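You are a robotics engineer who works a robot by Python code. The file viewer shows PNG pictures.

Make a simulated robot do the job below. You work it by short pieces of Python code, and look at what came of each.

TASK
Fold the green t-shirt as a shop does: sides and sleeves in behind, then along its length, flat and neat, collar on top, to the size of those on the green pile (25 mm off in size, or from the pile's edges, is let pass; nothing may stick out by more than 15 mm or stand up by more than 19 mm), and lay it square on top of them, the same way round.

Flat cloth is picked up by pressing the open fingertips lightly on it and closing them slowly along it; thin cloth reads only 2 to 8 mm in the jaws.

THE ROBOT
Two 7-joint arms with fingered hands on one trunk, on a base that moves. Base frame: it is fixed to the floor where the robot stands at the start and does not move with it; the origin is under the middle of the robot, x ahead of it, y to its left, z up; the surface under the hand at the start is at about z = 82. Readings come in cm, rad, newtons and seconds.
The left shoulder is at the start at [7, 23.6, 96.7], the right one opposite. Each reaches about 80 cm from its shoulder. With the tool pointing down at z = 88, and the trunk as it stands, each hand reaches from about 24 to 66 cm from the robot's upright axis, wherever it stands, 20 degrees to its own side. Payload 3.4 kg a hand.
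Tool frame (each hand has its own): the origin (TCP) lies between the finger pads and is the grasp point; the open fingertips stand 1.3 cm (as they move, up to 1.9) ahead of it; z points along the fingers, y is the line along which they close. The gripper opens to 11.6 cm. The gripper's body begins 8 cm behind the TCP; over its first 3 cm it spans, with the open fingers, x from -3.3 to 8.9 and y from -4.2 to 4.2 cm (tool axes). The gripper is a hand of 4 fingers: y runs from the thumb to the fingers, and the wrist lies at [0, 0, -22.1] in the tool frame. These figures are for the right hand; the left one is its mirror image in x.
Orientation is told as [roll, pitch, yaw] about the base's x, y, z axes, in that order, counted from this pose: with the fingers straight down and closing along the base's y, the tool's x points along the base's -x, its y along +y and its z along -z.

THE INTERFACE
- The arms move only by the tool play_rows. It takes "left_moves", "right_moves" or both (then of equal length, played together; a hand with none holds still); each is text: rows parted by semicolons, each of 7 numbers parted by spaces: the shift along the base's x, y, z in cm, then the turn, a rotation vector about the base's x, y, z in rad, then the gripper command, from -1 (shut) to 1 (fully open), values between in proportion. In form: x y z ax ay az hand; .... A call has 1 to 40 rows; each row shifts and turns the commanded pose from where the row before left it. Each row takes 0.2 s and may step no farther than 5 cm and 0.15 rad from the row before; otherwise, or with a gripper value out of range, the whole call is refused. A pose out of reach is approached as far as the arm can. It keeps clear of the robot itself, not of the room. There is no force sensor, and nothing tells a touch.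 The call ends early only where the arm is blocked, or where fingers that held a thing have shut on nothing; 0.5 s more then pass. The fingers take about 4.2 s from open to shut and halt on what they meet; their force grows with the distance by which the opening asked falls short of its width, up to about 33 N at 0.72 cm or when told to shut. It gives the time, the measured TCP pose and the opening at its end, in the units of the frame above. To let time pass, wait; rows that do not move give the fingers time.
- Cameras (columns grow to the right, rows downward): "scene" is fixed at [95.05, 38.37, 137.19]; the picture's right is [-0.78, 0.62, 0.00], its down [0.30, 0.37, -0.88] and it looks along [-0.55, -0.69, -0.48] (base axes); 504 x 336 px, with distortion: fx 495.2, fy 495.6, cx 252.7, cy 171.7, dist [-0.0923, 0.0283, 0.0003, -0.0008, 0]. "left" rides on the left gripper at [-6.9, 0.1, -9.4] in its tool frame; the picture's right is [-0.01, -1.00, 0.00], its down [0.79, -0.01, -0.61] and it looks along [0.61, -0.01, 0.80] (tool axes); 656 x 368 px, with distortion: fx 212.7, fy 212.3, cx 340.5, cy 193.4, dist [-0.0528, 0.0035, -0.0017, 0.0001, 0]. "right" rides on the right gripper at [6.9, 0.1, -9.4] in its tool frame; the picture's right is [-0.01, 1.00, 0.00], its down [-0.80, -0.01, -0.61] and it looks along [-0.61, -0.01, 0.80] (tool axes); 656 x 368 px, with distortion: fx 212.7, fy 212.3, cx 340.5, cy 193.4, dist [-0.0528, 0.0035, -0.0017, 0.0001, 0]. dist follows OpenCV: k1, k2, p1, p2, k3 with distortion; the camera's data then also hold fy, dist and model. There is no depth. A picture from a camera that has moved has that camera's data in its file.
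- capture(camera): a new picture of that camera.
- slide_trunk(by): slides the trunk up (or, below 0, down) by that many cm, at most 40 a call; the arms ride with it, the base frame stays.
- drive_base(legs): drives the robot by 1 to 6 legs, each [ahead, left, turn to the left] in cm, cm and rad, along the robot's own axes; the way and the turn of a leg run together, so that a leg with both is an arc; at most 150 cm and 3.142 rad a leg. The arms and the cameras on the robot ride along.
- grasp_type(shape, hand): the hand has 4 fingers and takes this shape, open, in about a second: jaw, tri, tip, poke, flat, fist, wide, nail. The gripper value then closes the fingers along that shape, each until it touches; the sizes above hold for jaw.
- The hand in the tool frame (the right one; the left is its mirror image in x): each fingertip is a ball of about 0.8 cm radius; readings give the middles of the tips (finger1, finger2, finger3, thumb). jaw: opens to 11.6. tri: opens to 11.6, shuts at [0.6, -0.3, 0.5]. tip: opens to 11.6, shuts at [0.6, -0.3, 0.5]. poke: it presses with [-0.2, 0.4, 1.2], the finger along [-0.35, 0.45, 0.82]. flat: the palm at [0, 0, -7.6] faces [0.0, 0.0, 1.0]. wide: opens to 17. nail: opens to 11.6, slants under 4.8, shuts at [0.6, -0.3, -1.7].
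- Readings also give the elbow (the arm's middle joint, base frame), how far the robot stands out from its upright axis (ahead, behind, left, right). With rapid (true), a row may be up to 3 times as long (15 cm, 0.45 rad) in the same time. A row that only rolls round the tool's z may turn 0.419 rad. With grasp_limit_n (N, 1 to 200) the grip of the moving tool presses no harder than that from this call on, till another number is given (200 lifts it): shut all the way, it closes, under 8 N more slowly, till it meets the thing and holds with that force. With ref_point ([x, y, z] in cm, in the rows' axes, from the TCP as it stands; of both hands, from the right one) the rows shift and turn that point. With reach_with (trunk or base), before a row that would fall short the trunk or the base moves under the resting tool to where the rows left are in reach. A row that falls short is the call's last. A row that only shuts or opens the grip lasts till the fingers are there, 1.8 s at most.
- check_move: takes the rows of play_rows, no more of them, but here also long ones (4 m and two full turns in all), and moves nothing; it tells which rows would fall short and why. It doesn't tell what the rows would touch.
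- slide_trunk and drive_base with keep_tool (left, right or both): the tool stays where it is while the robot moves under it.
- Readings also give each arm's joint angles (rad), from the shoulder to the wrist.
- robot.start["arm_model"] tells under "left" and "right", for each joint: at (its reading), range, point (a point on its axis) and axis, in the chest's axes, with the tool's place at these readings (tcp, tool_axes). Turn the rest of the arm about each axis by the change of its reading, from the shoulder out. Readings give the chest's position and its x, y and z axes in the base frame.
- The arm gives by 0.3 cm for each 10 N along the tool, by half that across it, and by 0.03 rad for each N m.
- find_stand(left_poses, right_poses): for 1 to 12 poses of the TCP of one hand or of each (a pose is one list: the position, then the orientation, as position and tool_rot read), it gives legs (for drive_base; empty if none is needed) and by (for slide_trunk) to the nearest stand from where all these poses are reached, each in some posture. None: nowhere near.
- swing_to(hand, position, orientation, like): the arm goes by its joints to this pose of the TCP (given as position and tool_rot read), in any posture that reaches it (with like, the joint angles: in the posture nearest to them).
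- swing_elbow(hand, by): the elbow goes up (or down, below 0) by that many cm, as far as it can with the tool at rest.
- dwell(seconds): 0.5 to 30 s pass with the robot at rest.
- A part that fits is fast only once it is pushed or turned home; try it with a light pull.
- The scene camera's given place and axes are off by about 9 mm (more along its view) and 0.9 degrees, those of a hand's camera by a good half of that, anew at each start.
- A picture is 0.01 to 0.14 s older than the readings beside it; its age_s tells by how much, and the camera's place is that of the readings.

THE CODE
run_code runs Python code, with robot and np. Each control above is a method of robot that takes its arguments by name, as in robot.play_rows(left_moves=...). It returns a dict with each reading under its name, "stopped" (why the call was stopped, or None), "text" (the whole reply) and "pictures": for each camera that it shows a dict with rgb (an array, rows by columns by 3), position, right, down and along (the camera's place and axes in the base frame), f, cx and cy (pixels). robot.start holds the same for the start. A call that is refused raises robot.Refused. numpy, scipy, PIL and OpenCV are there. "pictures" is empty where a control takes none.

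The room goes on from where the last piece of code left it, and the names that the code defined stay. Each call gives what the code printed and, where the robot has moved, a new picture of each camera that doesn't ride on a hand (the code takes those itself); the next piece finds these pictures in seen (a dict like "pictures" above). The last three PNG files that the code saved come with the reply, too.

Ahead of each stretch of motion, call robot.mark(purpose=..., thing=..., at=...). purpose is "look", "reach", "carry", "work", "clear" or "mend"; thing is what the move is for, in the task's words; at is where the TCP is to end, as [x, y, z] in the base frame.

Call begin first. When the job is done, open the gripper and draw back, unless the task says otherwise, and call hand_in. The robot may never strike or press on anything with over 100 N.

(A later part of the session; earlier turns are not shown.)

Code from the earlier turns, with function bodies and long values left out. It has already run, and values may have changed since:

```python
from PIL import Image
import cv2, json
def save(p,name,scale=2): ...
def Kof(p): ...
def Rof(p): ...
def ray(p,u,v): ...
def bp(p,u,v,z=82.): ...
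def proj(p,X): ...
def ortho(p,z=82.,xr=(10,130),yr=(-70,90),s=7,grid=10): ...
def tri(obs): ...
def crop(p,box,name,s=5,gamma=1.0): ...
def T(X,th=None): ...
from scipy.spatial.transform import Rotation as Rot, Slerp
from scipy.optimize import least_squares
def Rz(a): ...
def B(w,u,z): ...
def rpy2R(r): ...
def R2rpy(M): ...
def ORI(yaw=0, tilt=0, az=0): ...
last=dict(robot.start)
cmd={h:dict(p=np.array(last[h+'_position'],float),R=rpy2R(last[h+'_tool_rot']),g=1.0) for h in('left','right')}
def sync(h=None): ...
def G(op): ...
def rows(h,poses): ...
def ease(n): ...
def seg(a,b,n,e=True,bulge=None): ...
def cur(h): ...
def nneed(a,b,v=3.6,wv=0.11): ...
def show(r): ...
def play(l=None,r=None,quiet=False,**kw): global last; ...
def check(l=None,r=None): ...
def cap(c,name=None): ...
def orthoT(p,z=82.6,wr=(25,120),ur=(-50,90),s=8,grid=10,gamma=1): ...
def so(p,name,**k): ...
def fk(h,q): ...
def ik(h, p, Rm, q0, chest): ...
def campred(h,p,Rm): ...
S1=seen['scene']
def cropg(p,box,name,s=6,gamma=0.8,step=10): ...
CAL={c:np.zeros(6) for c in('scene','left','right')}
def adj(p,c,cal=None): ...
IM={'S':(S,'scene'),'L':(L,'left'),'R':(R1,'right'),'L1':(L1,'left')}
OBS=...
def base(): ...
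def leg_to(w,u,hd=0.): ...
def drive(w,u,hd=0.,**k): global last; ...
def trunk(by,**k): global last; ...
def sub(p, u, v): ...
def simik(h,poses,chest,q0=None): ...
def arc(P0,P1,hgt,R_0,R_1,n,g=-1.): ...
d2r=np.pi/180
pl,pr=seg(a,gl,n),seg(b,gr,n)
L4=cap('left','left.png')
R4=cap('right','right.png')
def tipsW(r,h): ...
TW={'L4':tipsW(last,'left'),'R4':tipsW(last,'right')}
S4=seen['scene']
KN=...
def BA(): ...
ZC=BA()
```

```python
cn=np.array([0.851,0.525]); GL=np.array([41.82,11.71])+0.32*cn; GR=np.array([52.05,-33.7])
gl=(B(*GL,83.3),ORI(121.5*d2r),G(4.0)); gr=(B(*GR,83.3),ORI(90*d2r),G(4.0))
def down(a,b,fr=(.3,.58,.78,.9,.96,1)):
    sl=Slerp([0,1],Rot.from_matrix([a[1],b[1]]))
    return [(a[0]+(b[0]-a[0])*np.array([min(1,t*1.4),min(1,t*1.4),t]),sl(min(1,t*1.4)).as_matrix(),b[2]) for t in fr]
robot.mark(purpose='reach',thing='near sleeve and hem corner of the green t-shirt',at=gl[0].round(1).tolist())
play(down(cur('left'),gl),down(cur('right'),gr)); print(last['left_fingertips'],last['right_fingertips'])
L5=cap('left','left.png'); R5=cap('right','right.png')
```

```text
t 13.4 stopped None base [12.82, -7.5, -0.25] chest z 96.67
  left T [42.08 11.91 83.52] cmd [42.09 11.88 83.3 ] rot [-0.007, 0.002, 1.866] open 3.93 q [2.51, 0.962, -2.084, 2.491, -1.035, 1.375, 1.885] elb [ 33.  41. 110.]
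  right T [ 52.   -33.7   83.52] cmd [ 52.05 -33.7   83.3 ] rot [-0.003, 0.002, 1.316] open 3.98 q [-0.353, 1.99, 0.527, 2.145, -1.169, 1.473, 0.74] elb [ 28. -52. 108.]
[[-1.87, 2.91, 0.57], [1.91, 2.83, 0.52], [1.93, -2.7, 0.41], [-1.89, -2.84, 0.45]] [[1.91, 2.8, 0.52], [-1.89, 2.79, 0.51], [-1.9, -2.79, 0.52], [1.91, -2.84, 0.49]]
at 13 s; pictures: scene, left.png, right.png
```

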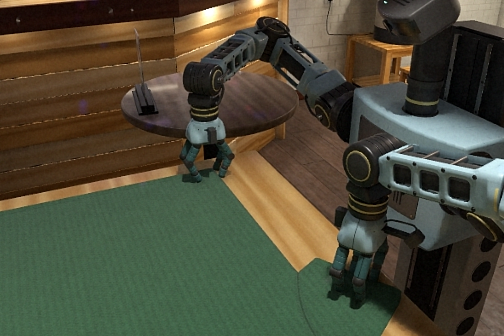

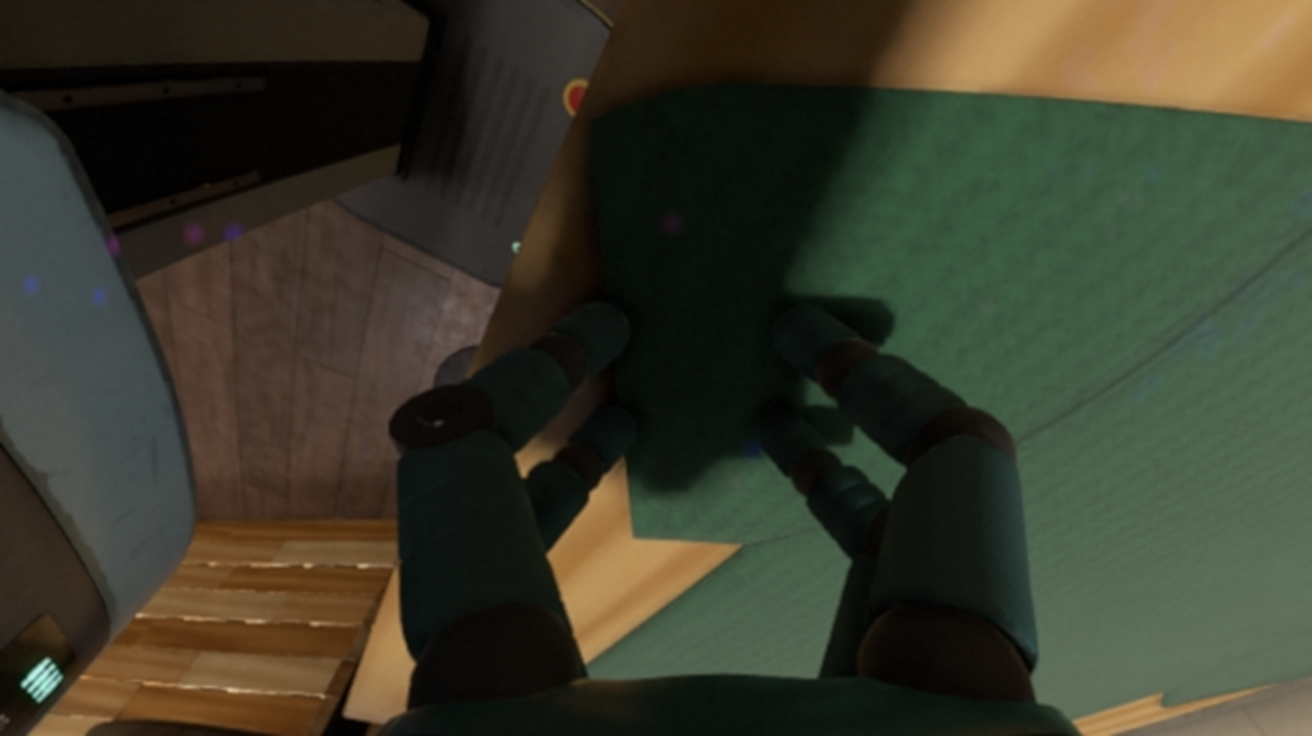

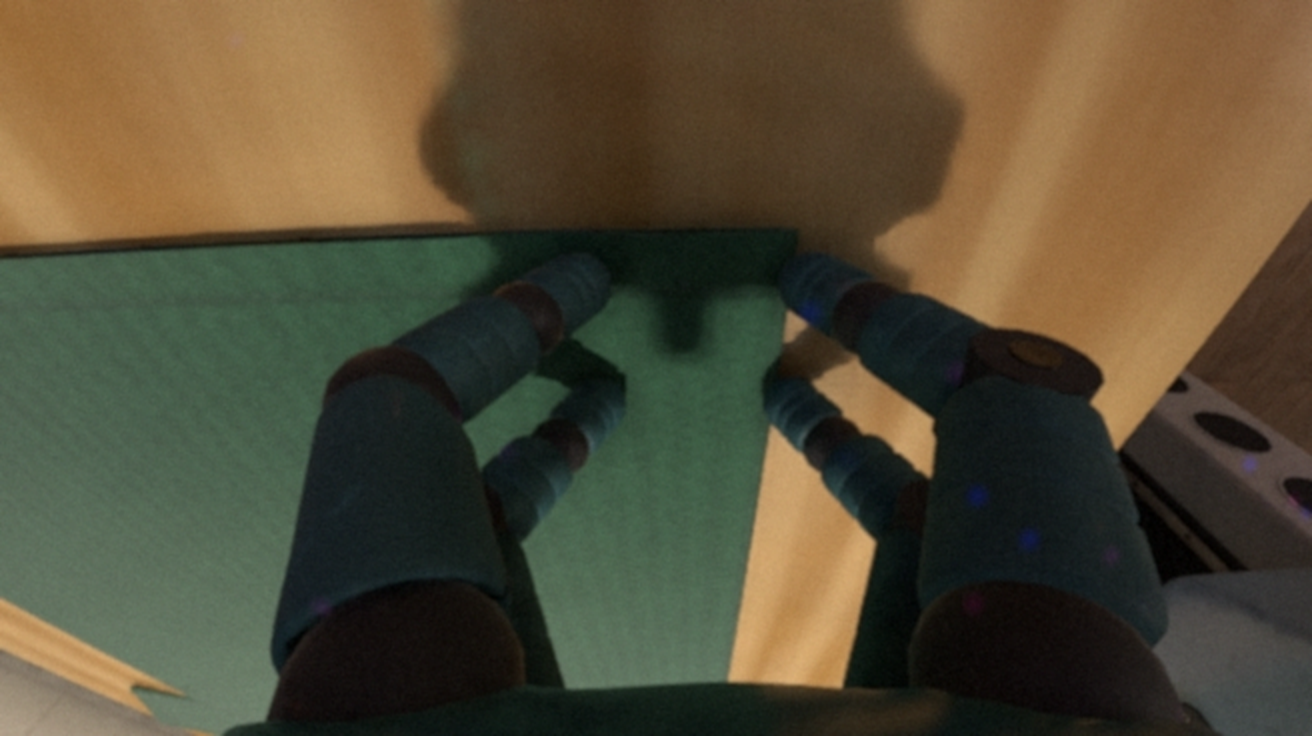

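```python
def pinch(a,inward,op0=4.0,k=1.0,dz=0.0):
    out=[]; ops=list(np.arange(op0-0.4,1.15,-0.4))
    for o in ops: out.append((a[0]+B(*(np.array(inward)*k*(op0-o)/2),0),a[1],G(o)))
    for o in (0.7,0.3): out.append((a[0]+B(*(np.array(inward)*k*(op0-o)/2),dz),a[1],-1.))
    out.append(out[-1]); return out
robot.mark(purpose='work',thing='pinch the near side of the green t-shirt',at=(cmd['left']['p']+B(*(cn*1.85),0)).round(1).tolist())
play(pinch(cur('left'),cn),pinch(cur('right'),[1,0])); print(last['left_fingertips'],last['right_fingertips'])
L6=cap('left'); R6=cap('right'); crop(L6,(0,0,656,368),'left.png',2,0.6); crop(R6,(0,0,656,368),'right.png',2,0.6); save(seen['scene'],'scene.png',1) if False else None
```

```text
t 15.7 stopped None base [12.82, -7.49, -0.25] chest z 96.65
  left T [43.62 12.88 83.38] cmd [43.67 12.85 83.3 ] rot [-0.002, 0.002, 1.864] open 1.38 q [2.491, 0.991, -2.107, 2.45, -1.066, 1.4, 1.827] elb [ 32.  41. 109.]
  right T [ 53.79 -33.7   83.38] cmd [ 53.9 -33.7  83.3] rot [0.003, 0.0, 1.316] open 1.19 q [-0.415, 2.056, 0.548, 2.07, -1.141, 1.436, 0.702] elb [ 29. -51. 108.]
[[-1.88, 0.59, 0.11], [1.92, 0.86, 0.18], [1.94, -0.8, 0.21], [-1.88, -1.03, 0.22]] [[1.9, 0.23, 0.04], [-1.91, 0.43, 0.08], [-1.92, -0.52, 0.07], [1.9, -0.75, 0.13]]
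at 16 s; pictures: scene, left.png, right.png
```

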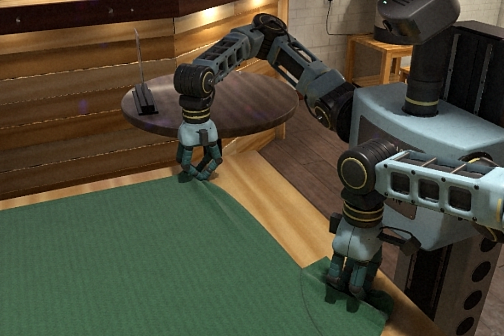

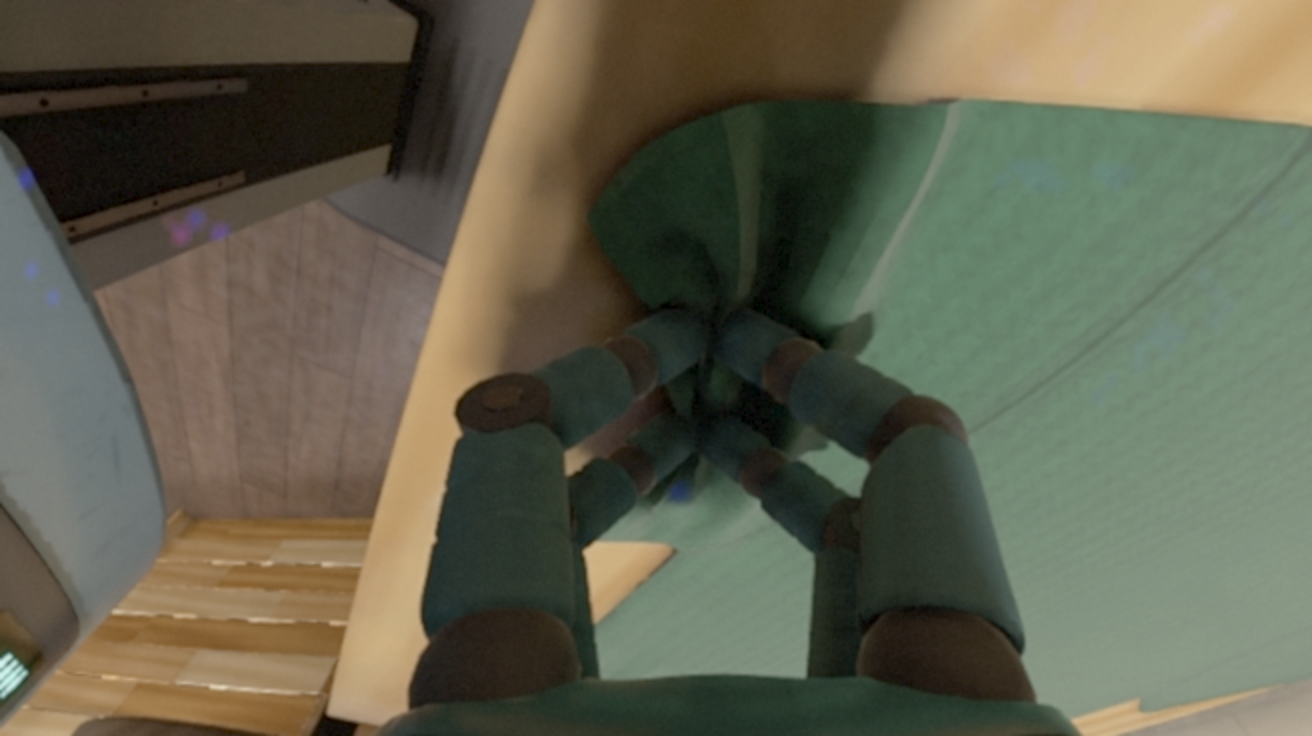

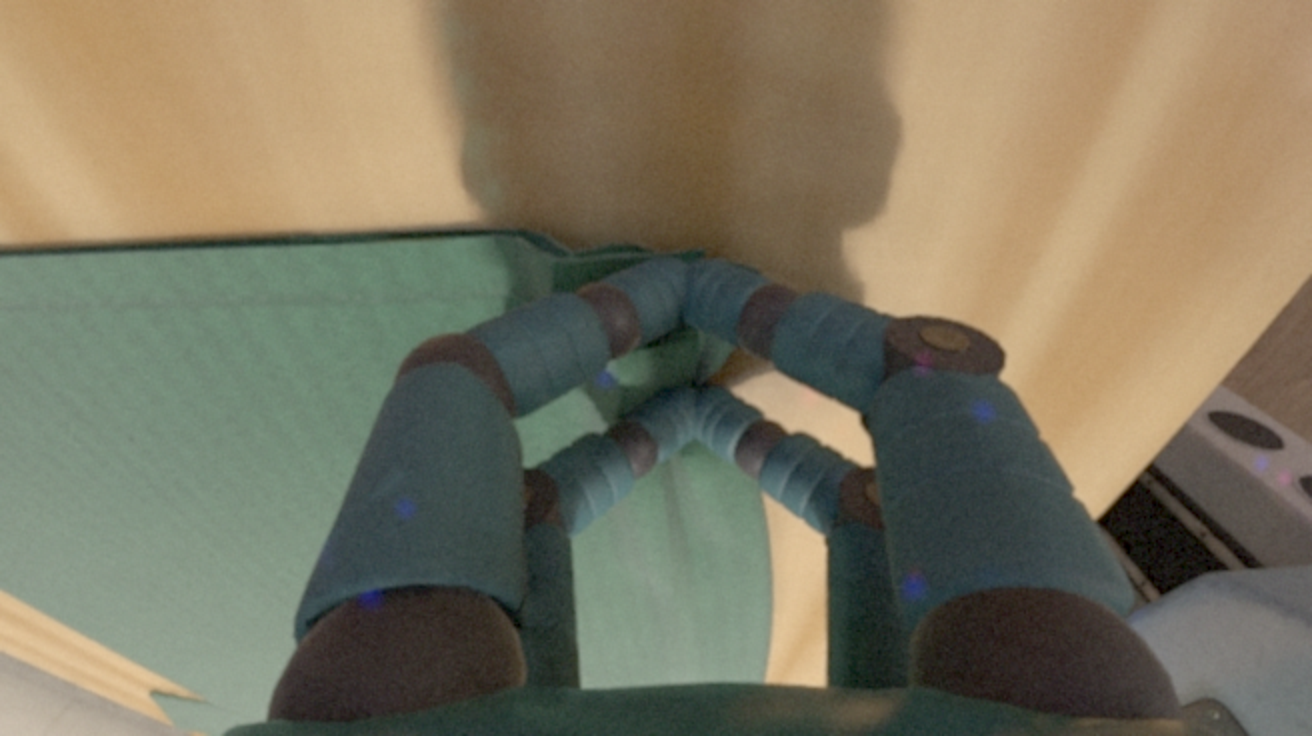

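```python
cropg(L6,(270,100,450,270),'a.png',6,0.45); cropg(R6,(240,100,420,260),'b.png',6,0.5); cropg(seen['scene'],(150,130,420,336),'c.png',4,0.7)
print(last['text'])
```

```text
time: 15.7
left_position: [45.45, 1.6, 83.38]
left_tool_rot: [-0.002, 0.002, 1.864]
left_opening: 1.38
left_shape: jaw
left_fingertips: [[-1.88, 0.59, 0.11], [1.92, 0.86, 0.18], [1.94, -0.8, 0.21], [-1.88, -1.03, 0.22]]
left_joint angles: [2.491, 0.991, -2.107, 2.45, -1.066, 1.4, 1.827]
left_elbow: [41.6, 31.7, 109.3]
right_position: [43.69, -46.05, 83.38]
right_tool_rot: [0.003, 0.0, 1.316]
right_opening: 1.19
right_shape: jaw
right_fingertips: [[1.9, 0.23, 0.04], [-1.91, 0.43, 0.08], [-1.92, -0.52, 0.07], [1.9, -0.75, 0.13]]
right_joint angles: [-0.415, 2.056, 0.548, 2.07, -1.141, 1.436, 0.702]
right_elbow: [15.2, -56.7, 108.5]
left joints allow a turn about the tool's z of: [4.887, -1.396]
right joints allow a turn about the tool's z of: [2.618, -3.665]
trunk travel left (down, up): [-47.3, 46.7]
robot x, y, heading: [12.82, -7.49, -0.25]
stands out: [45.0, 26.0, 52.0, 55.0]
chest position: [12.61, -7.46, 96.65]
chest axes: [[0.9687, -0.2483, -0.0013], [0.2483, 0.9687, 0.0004], [0.0012, -0.0007, 1.0]]
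at 16 s; pictures: a.png, b.png, c.png
```

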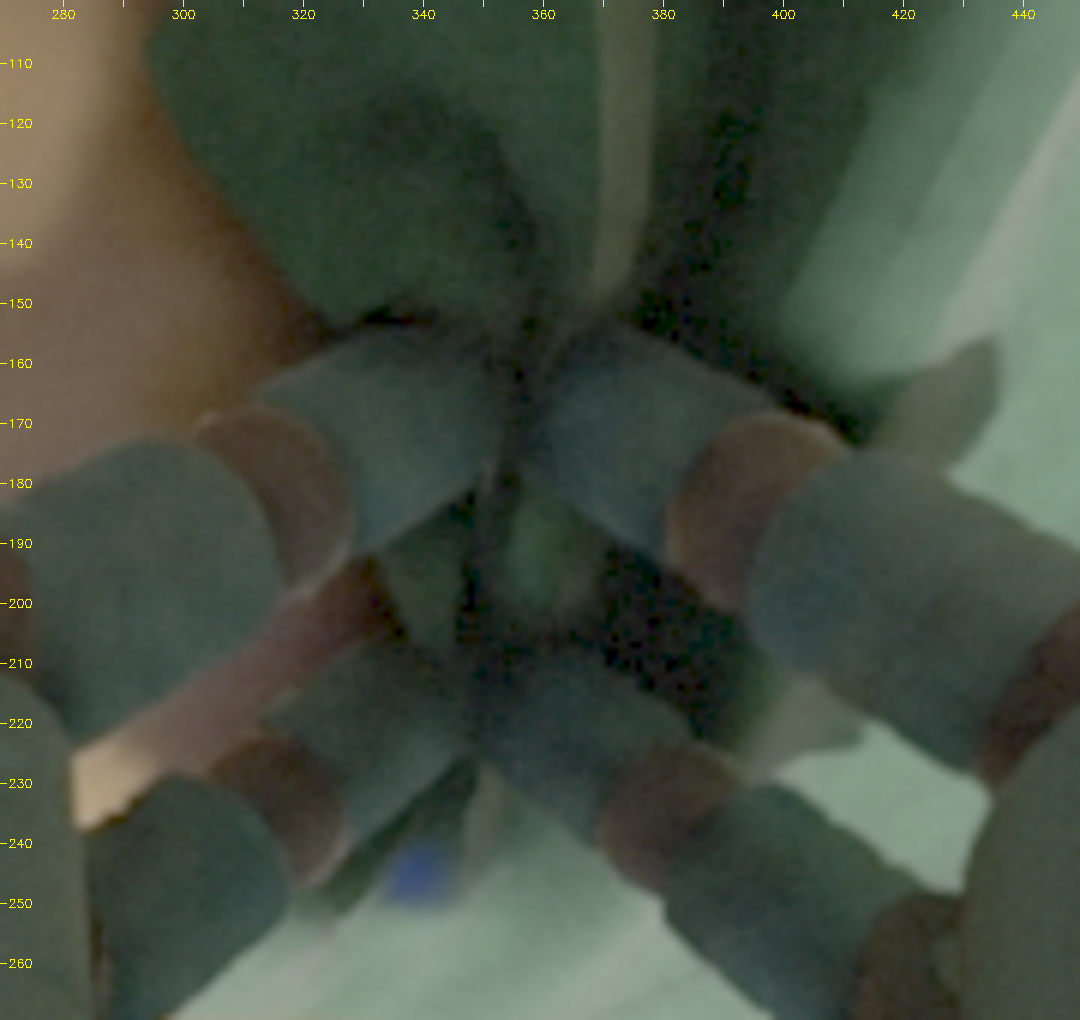

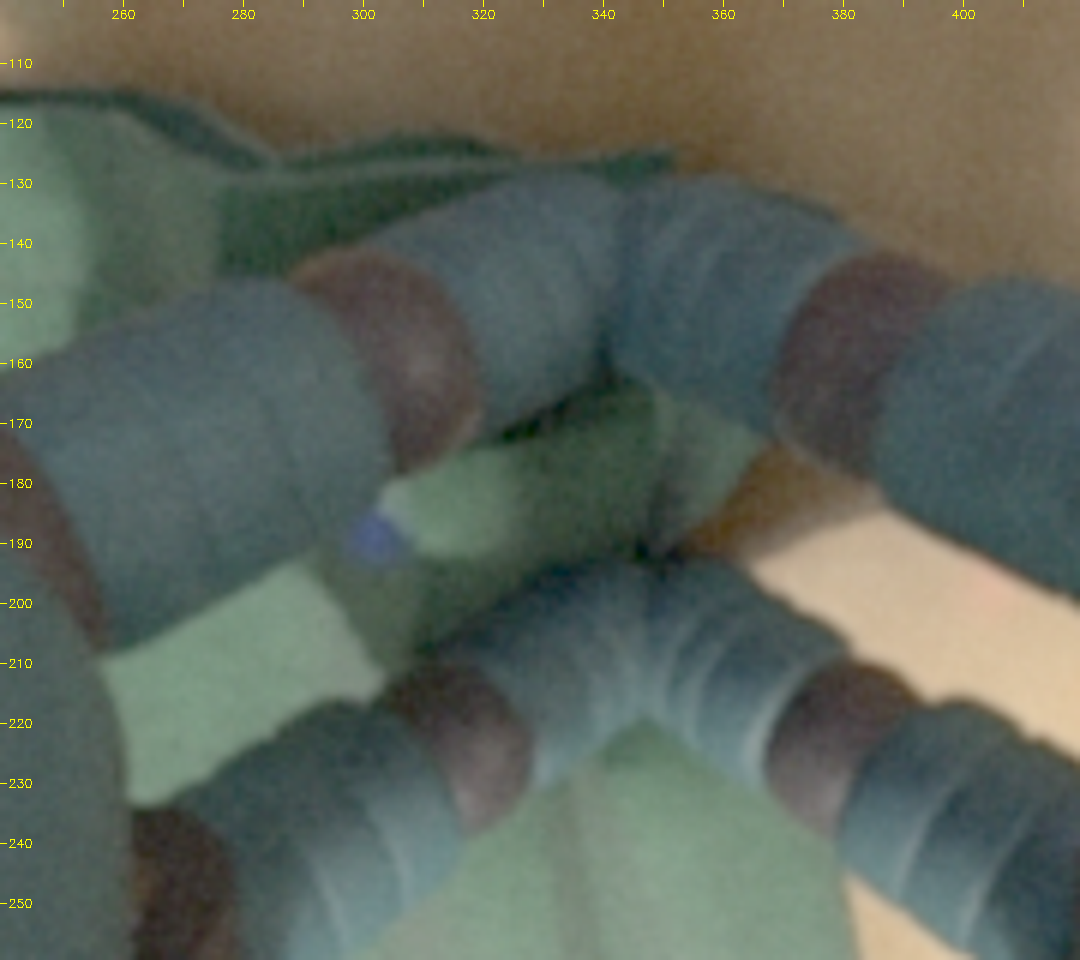

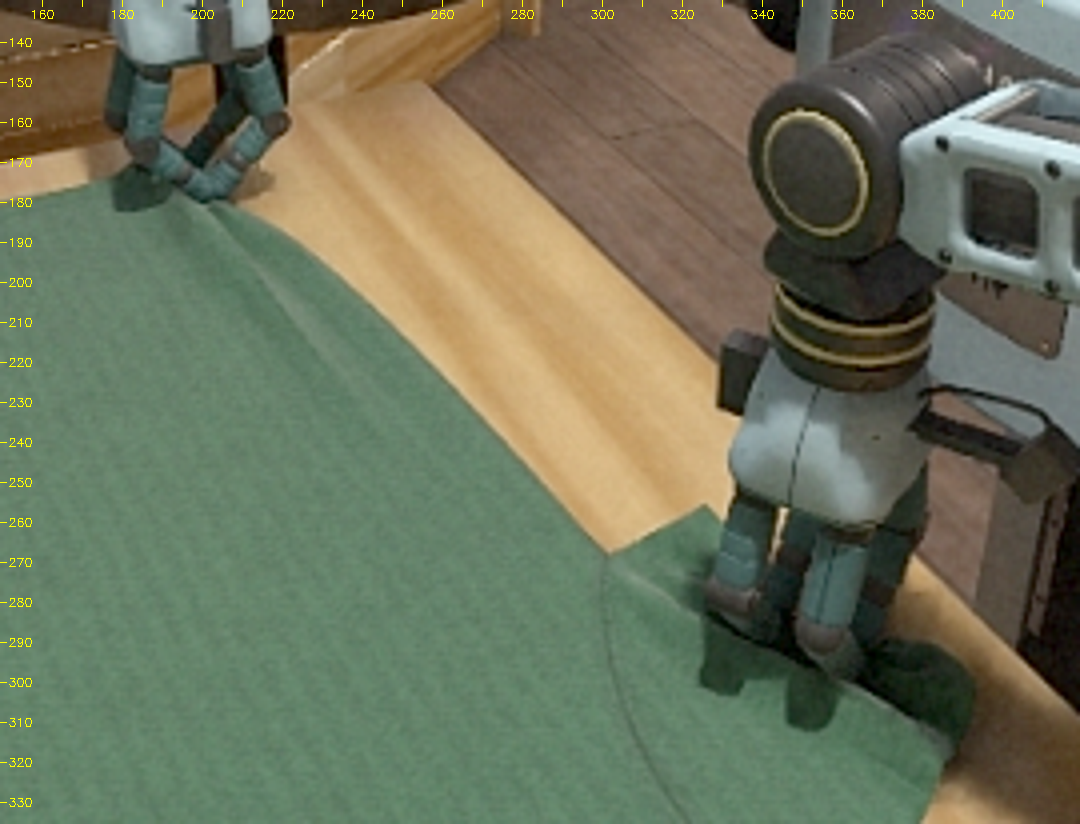

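```python
a,b=cur('left'),cur('right')
la=(a[0]+B(1.0,0,5.0),ORI(115*d2r),-1.); ra=(b[0]+B(1.0,0,3.0),b[1],-1.)
robot.mark(purpose='work',thing='fold the near side of the green t-shirt in',at=B(78.5,13,84.5).round(1).tolist())
play(seg(a,la,4),seg(b,ra,4)); print(last['left_fingertips'],last['right_fingertips'])
def look(tag=None,g=0.6):
    l,r=cap('left'),cap('right'); crop(l,(0,0,656,368),'left.png',2,g); crop(r,(0,0,656,368),'right.png',2,g)
    s=cap('scene'); crop(s,(0,60,504,336),'scene.png',3,0.8); return l,r,s
L7,R7,S7=look()
```

```text
t 17.3 stopped stopped in row 4 (right hand): the held thing left the tool; the commanded pose is now the measured one base [12.82, -7.49, -0.25] chest z 96.63
  left T [44.6  12.83 88.34] cmd [44.67 12.85 88.3 ] rot [0.002, 0.0, 1.758] open 1.38 q [2.548, 0.967, -2.023, 2.332, -0.93, 1.513, 1.66] elb [ 32.  41. 111.]
  right T [ 54.81 -33.71  86.39] cmd [ 54.9 -33.7  86.3] rot [0.002, 0.0, 1.316] open 0.0 q [-0.417, 2.094, 0.614, 1.993, -1.082, 1.497, 0.672] elb [ 29. -51. 110.]
time: 17.3
left_position: [46.39, 1.3, 88.34]
left_tool_rot: [0.002, 0.0, 1.758]
left_opening: 1.38
left_shape: jaw
left_fingertips: [[-1.88, 0.59, 0.11], [1.92, 0.86, 0.18], [1.94, -0.8, 0.21], [-1.88, -1.03, 0.22]]
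left_joint angles: [2.548, 0.967, -2.023, 2.332, -0.93, 1.513, 1.66]
left_elbow: [40.9, 31.4, 110.6]
right_position: [44.67, -46.31, 86.39]
right_tool_rot: [0.002, 0.0, 1.316]
right_opening: 0.0
right_shape: jaw
right_fingertips: [[1.91, 0.53, 0.52], [-1.88, 0.77, 0.59], [-1.97, -0.7, 0.56], [1.9, -0.82, 0.5]]
right_joint angles: [-0.417, 2.094, 0.614, 1.993, -1.082, 1.497, 0.672]
right_elbow: [15.7, -56.2, 109.5]
left joints allow a turn about the tool's z of: [4.887, -1.571]
right joints allow a turn about the tool's z of: [2.618, -3.665]
trunk travel left (down, up): [-47.3, 46.7]
robot x, y, heading: [12.82, -7.49, -0.25]
stands out: [46.0, 26.0, 52.0, 54.0]
chest position: [12.66, -7.47, 96.63]
chest axes: [[0.9687, -0.2483, -0.002], [0.2483, 0.9687, 0.0003], [0.0018, -0.0008, 1.0]]
stopped in row 4 (right hand): the held thing left the tool; the commanded pose is now the measured one
[[-1.88, 0.59, 0.11], [1.92, 0.86, 0.18], [1.94, -0.8, 0.21], [-1.88, -1.03, 0.22]] [[1.91, 0.53, 0.52], [-1.88, 0.77, 0.59], [-1.97, -0.7, 0.56], [1.9, -0.82, 0.5]]
at 17 s; pictures: scene, left.png, right.png, scene.png
```

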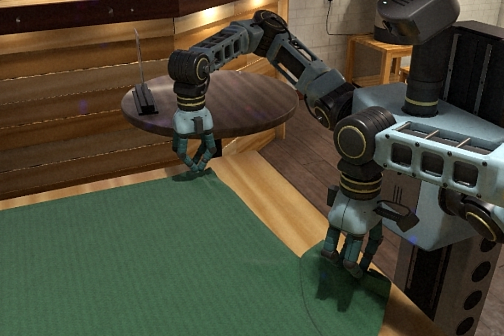

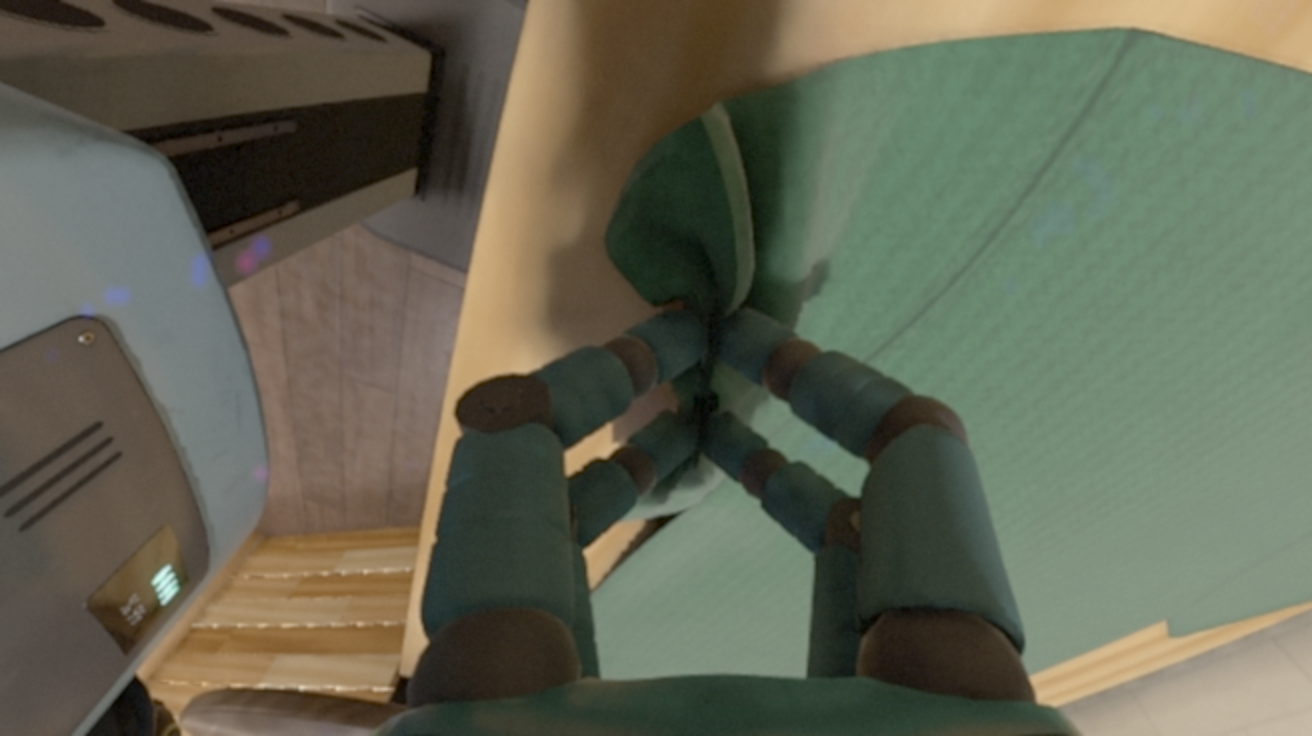

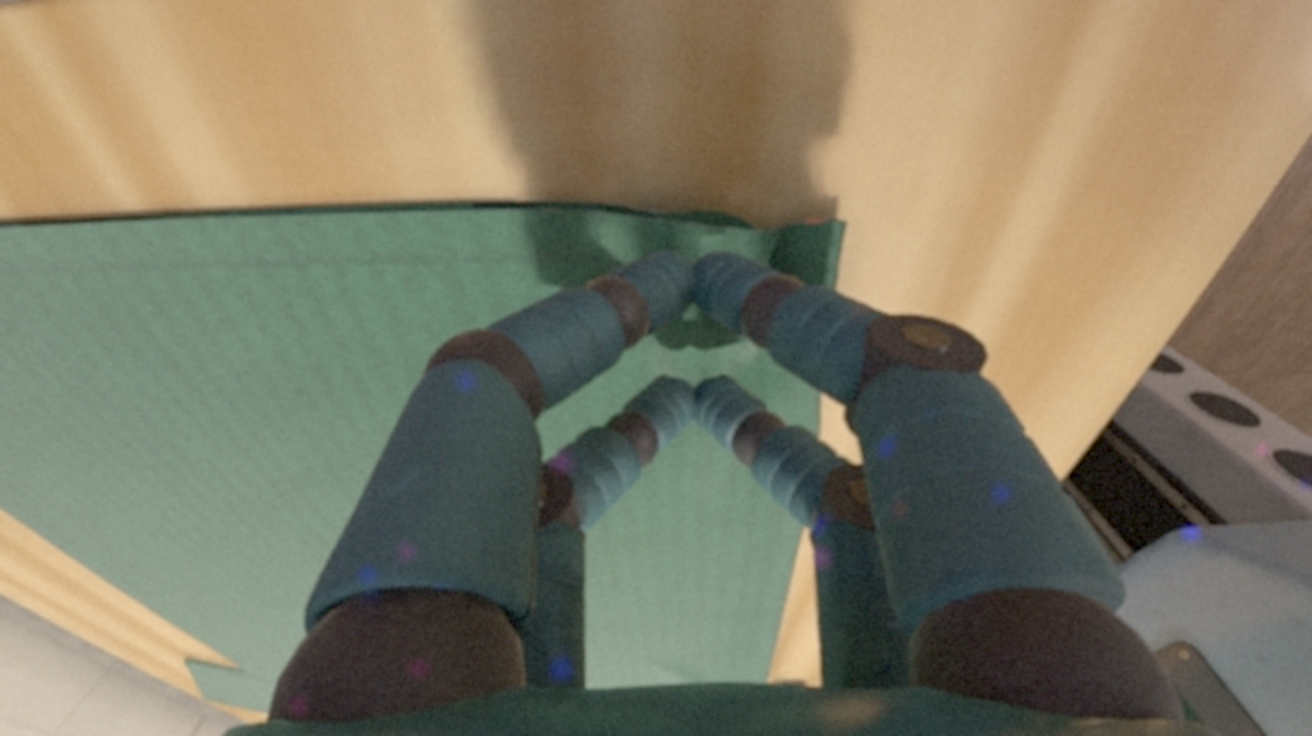

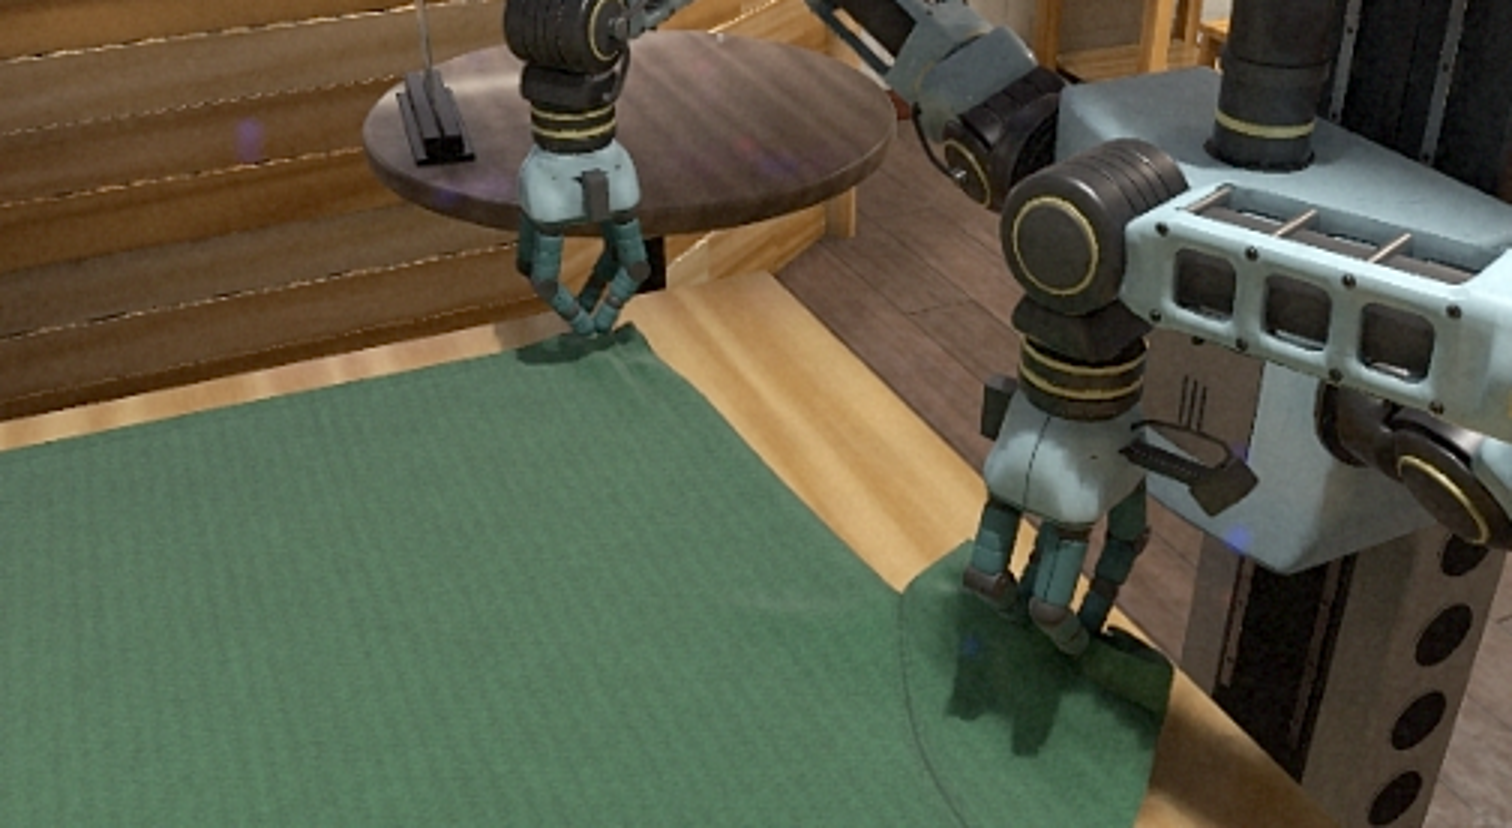

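```python
sync('right'); sync('left')
cropg(R7,(240,85,440,200),'a.png',7,0.6); cropg(R6,(220,95,380,175),'b.png',8,0.6)
so(adj(R7,'right'),'c.png',z=82.24,wr=(44,70),ur=(-42,-16),s=36,grid=2,gamma=.7)
```

```text
at 17 s; pictures: a.png, b.png, c.png
```

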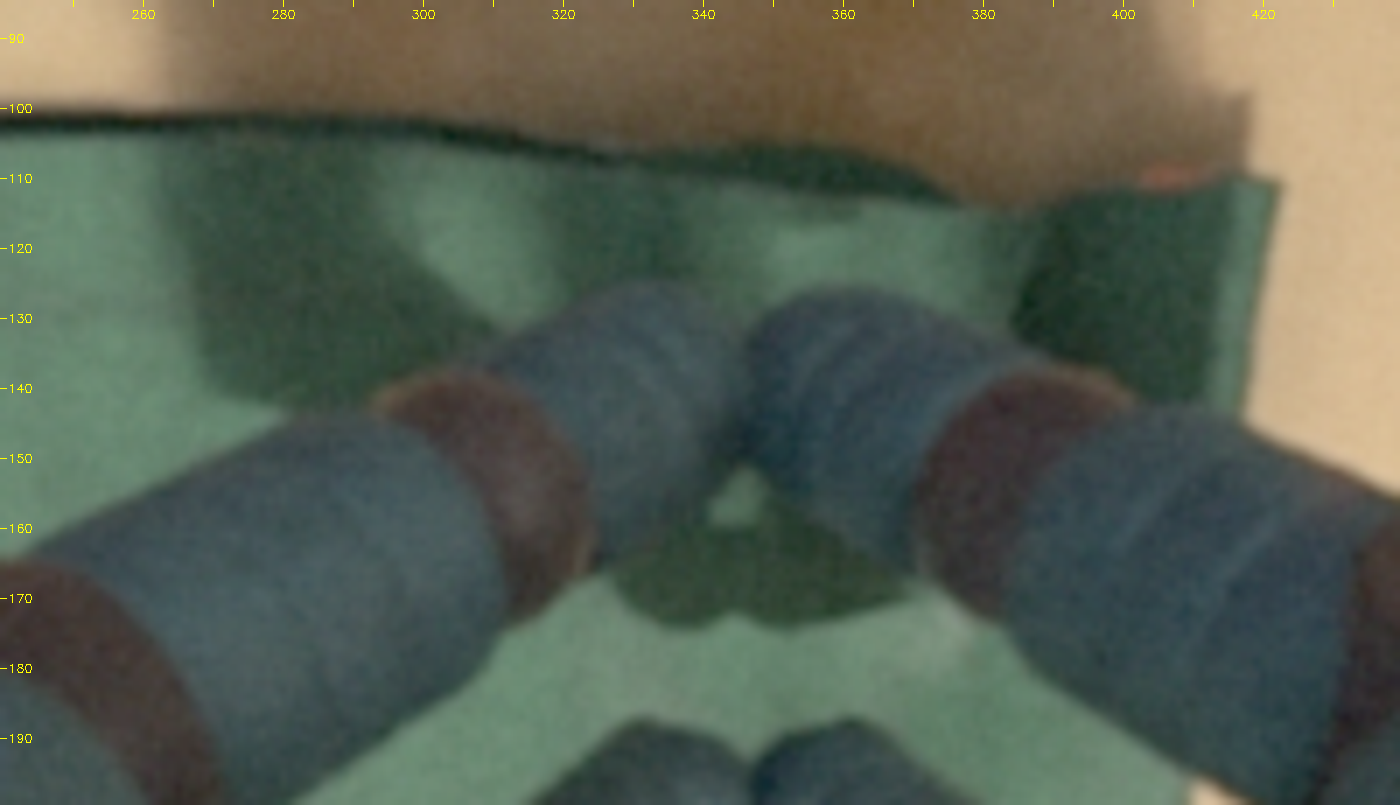

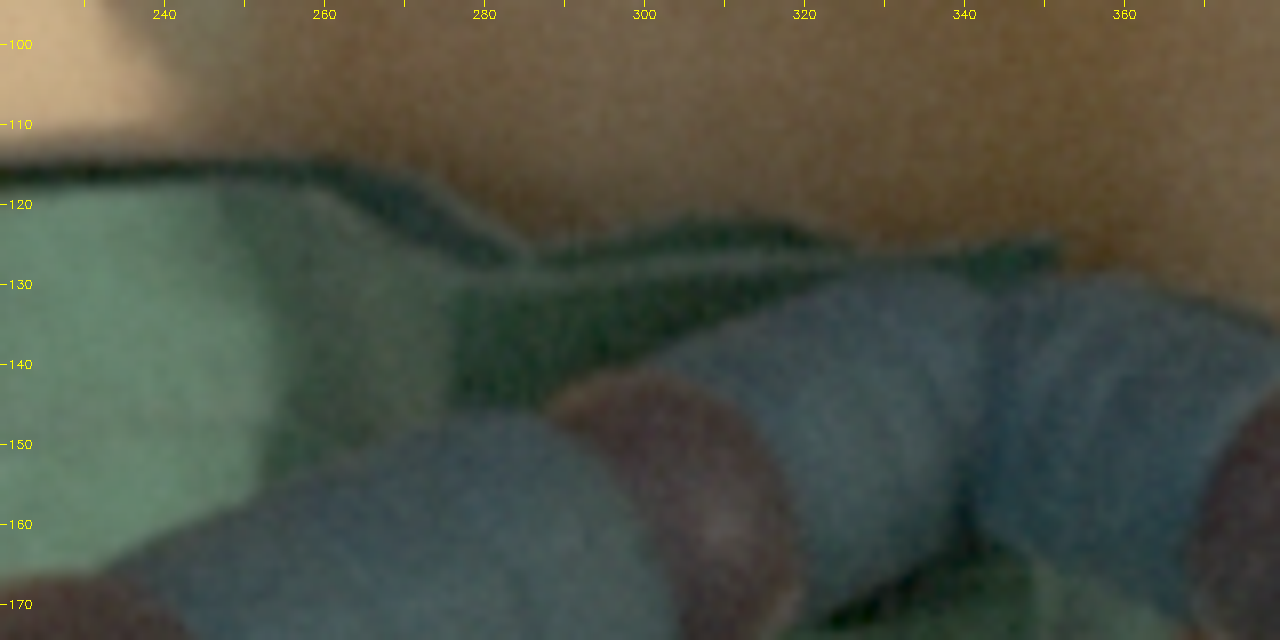

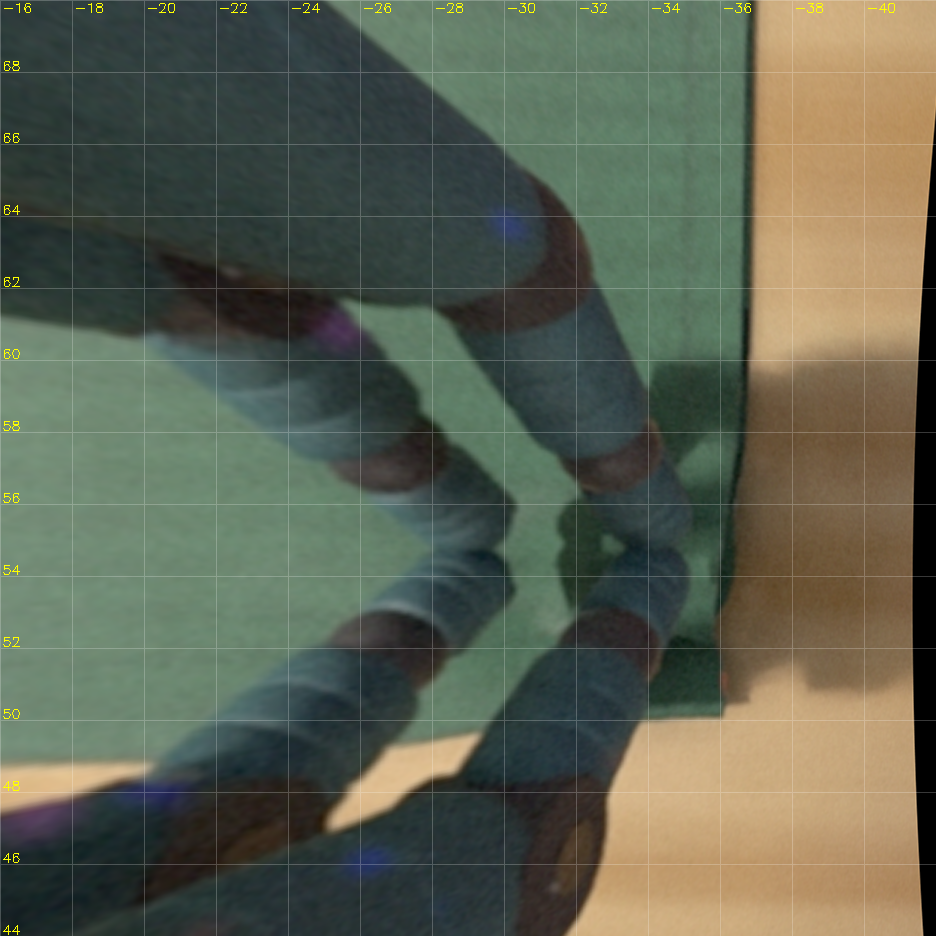

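```python
def pinch(a,inward,op0=4.0,k=1.0,dz=0.0,st=0.35):
    out=[]; ops=list(np.arange(op0-st,1.15,-st))
    for o in ops: out.append((a[0]+B(*(np.array(inward)*k*(op0-o)/2),dz*(op0-o)/op0),a[1],G(o)))
    for o in (0.7,0.3): out.append((a[0]+B(*(np.array(inward)*k*(op0-o)/2),dz),a[1],-1.))
    out.append(out[-1]); return out
a=cur('right'); g0=(B(54.1,-33.0,83.3),ORI(90*d2r),G(5.6))
pre=[(a[0]+(g0[0]-a[0])*np.array([t,t,s]),g0[1],G(5.6)) for t,s in [(.15,0),(.3,0),(.45,.03),(.6,.08),(.75,.15),(.9,.25),(1,.35),(1,.45),(1,.55),(1,.68),(1,.8),(1,.92),(1,1),(1,1)]]
robot.mark(purpose='mend',thing='near hem corner of the green t-shirt',at=g0[0].round(1).tolist())
play(r=pre+pinch(g0,[1,0],5.6,0.4,-0.05)); print(last['right_fingertips'])
R8=cap('right'); cropg(R8,(220,80,460,260),'b.png',5,0.55)
```

```text
t 27.8 stopped None base [12.82, -7.49, -0.25] chest z 96.63
  left T [44.59 12.84 88.33] cmd [44.6  12.83 88.34] rot [0.002, 0.0, 1.759] open 1.36 q [2.548, 0.967, -2.023, 2.332, -0.932, 1.511, 1.66] elb [ 32.  41. 111.]
  right T [ 55.16 -32.98  83.33] cmd [ 55.16 -33.    83.25] rot [0.003, 0.0, 1.316] open 1.33 q [-0.475, 2.114, 0.585, 2.021, -1.119, 1.407, 0.696] elb [ 30. -50. 109.]
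[[1.9, 0.78, 0.17], [-1.92, 0.79, 0.15], [-1.88, -0.78, 0.24], [1.87, -0.99, 0.2]]
at 28 s; pictures: scene, b.png
```

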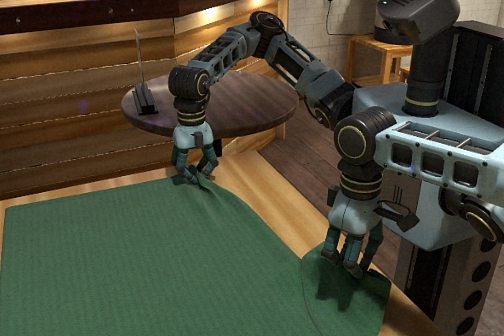

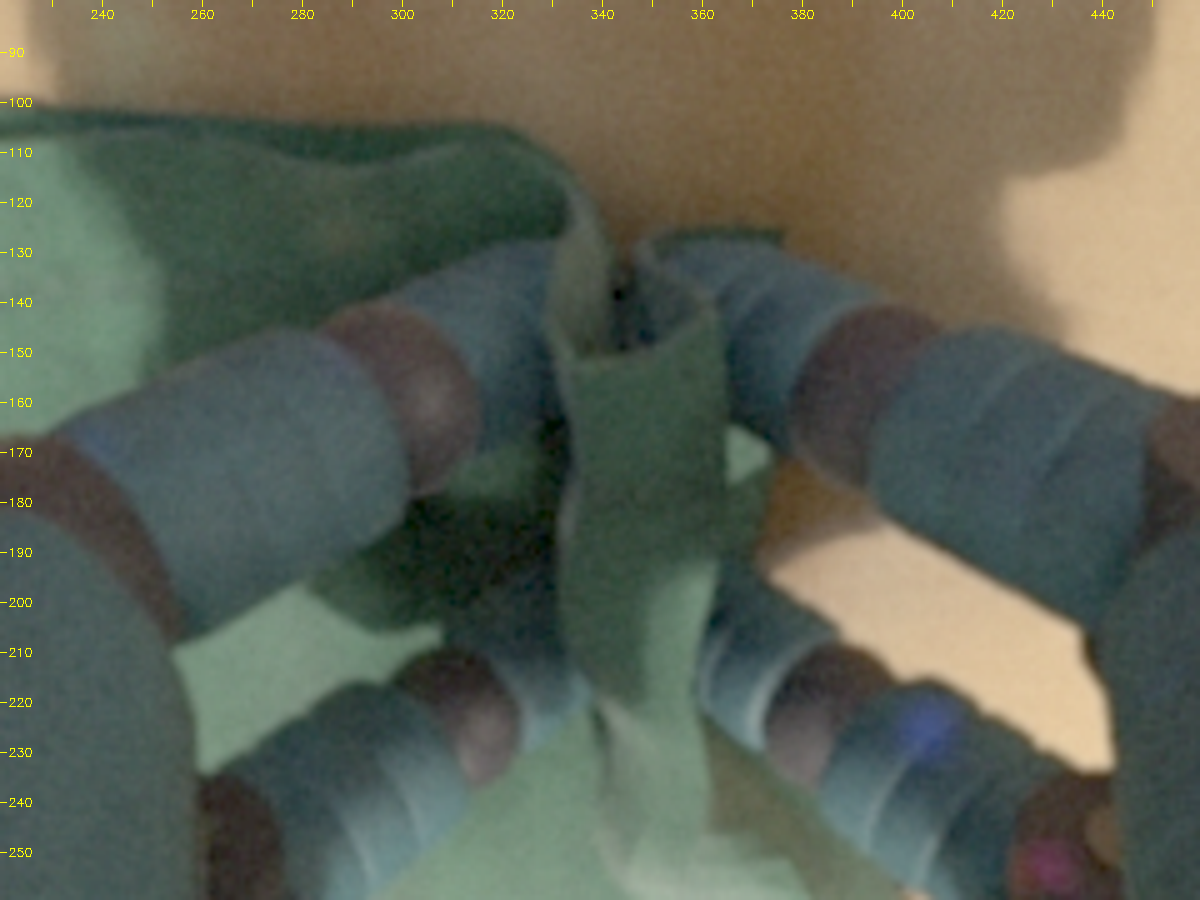

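```python
S8=seen['scene']; L8=cap('left')
def mask(p):
    a=cv2.GaussianBlur(p['rgb'].astype('f4'),(0,0),0.8); return (a[...,1]-a[...,0])/(a[...,1]+a[...,0]+1)
qs=adj(S8,'scene')
Image.fromarray(np.hstack([orthoT(adj(S1,'scene'),z=82.24,wr=(30,115),ur=(-45,25),s=9,grid=5),orthoT(qs,z=82.24,wr=(30,115),ur=(-45,25),s=9,grid=5)])).save('a.png')
cropg(S8,(0,190,60,336),'b.png',6)
print([T(bp(qs,*a,82.24)).round(2) for a in[(5.5,208),(0,275)]])
so(adj(L8,'left'),'c.png',z=82.24,wr=(30,115),ur=(-45,40),s=10,grid=5,gamma=.7)
```

```text
[array([ 95.46, -38.29,  82.24]), array([ 96.5 , -15.29,  82.24])]
at 28 s; pictures: a.png, b.png, c.png
```

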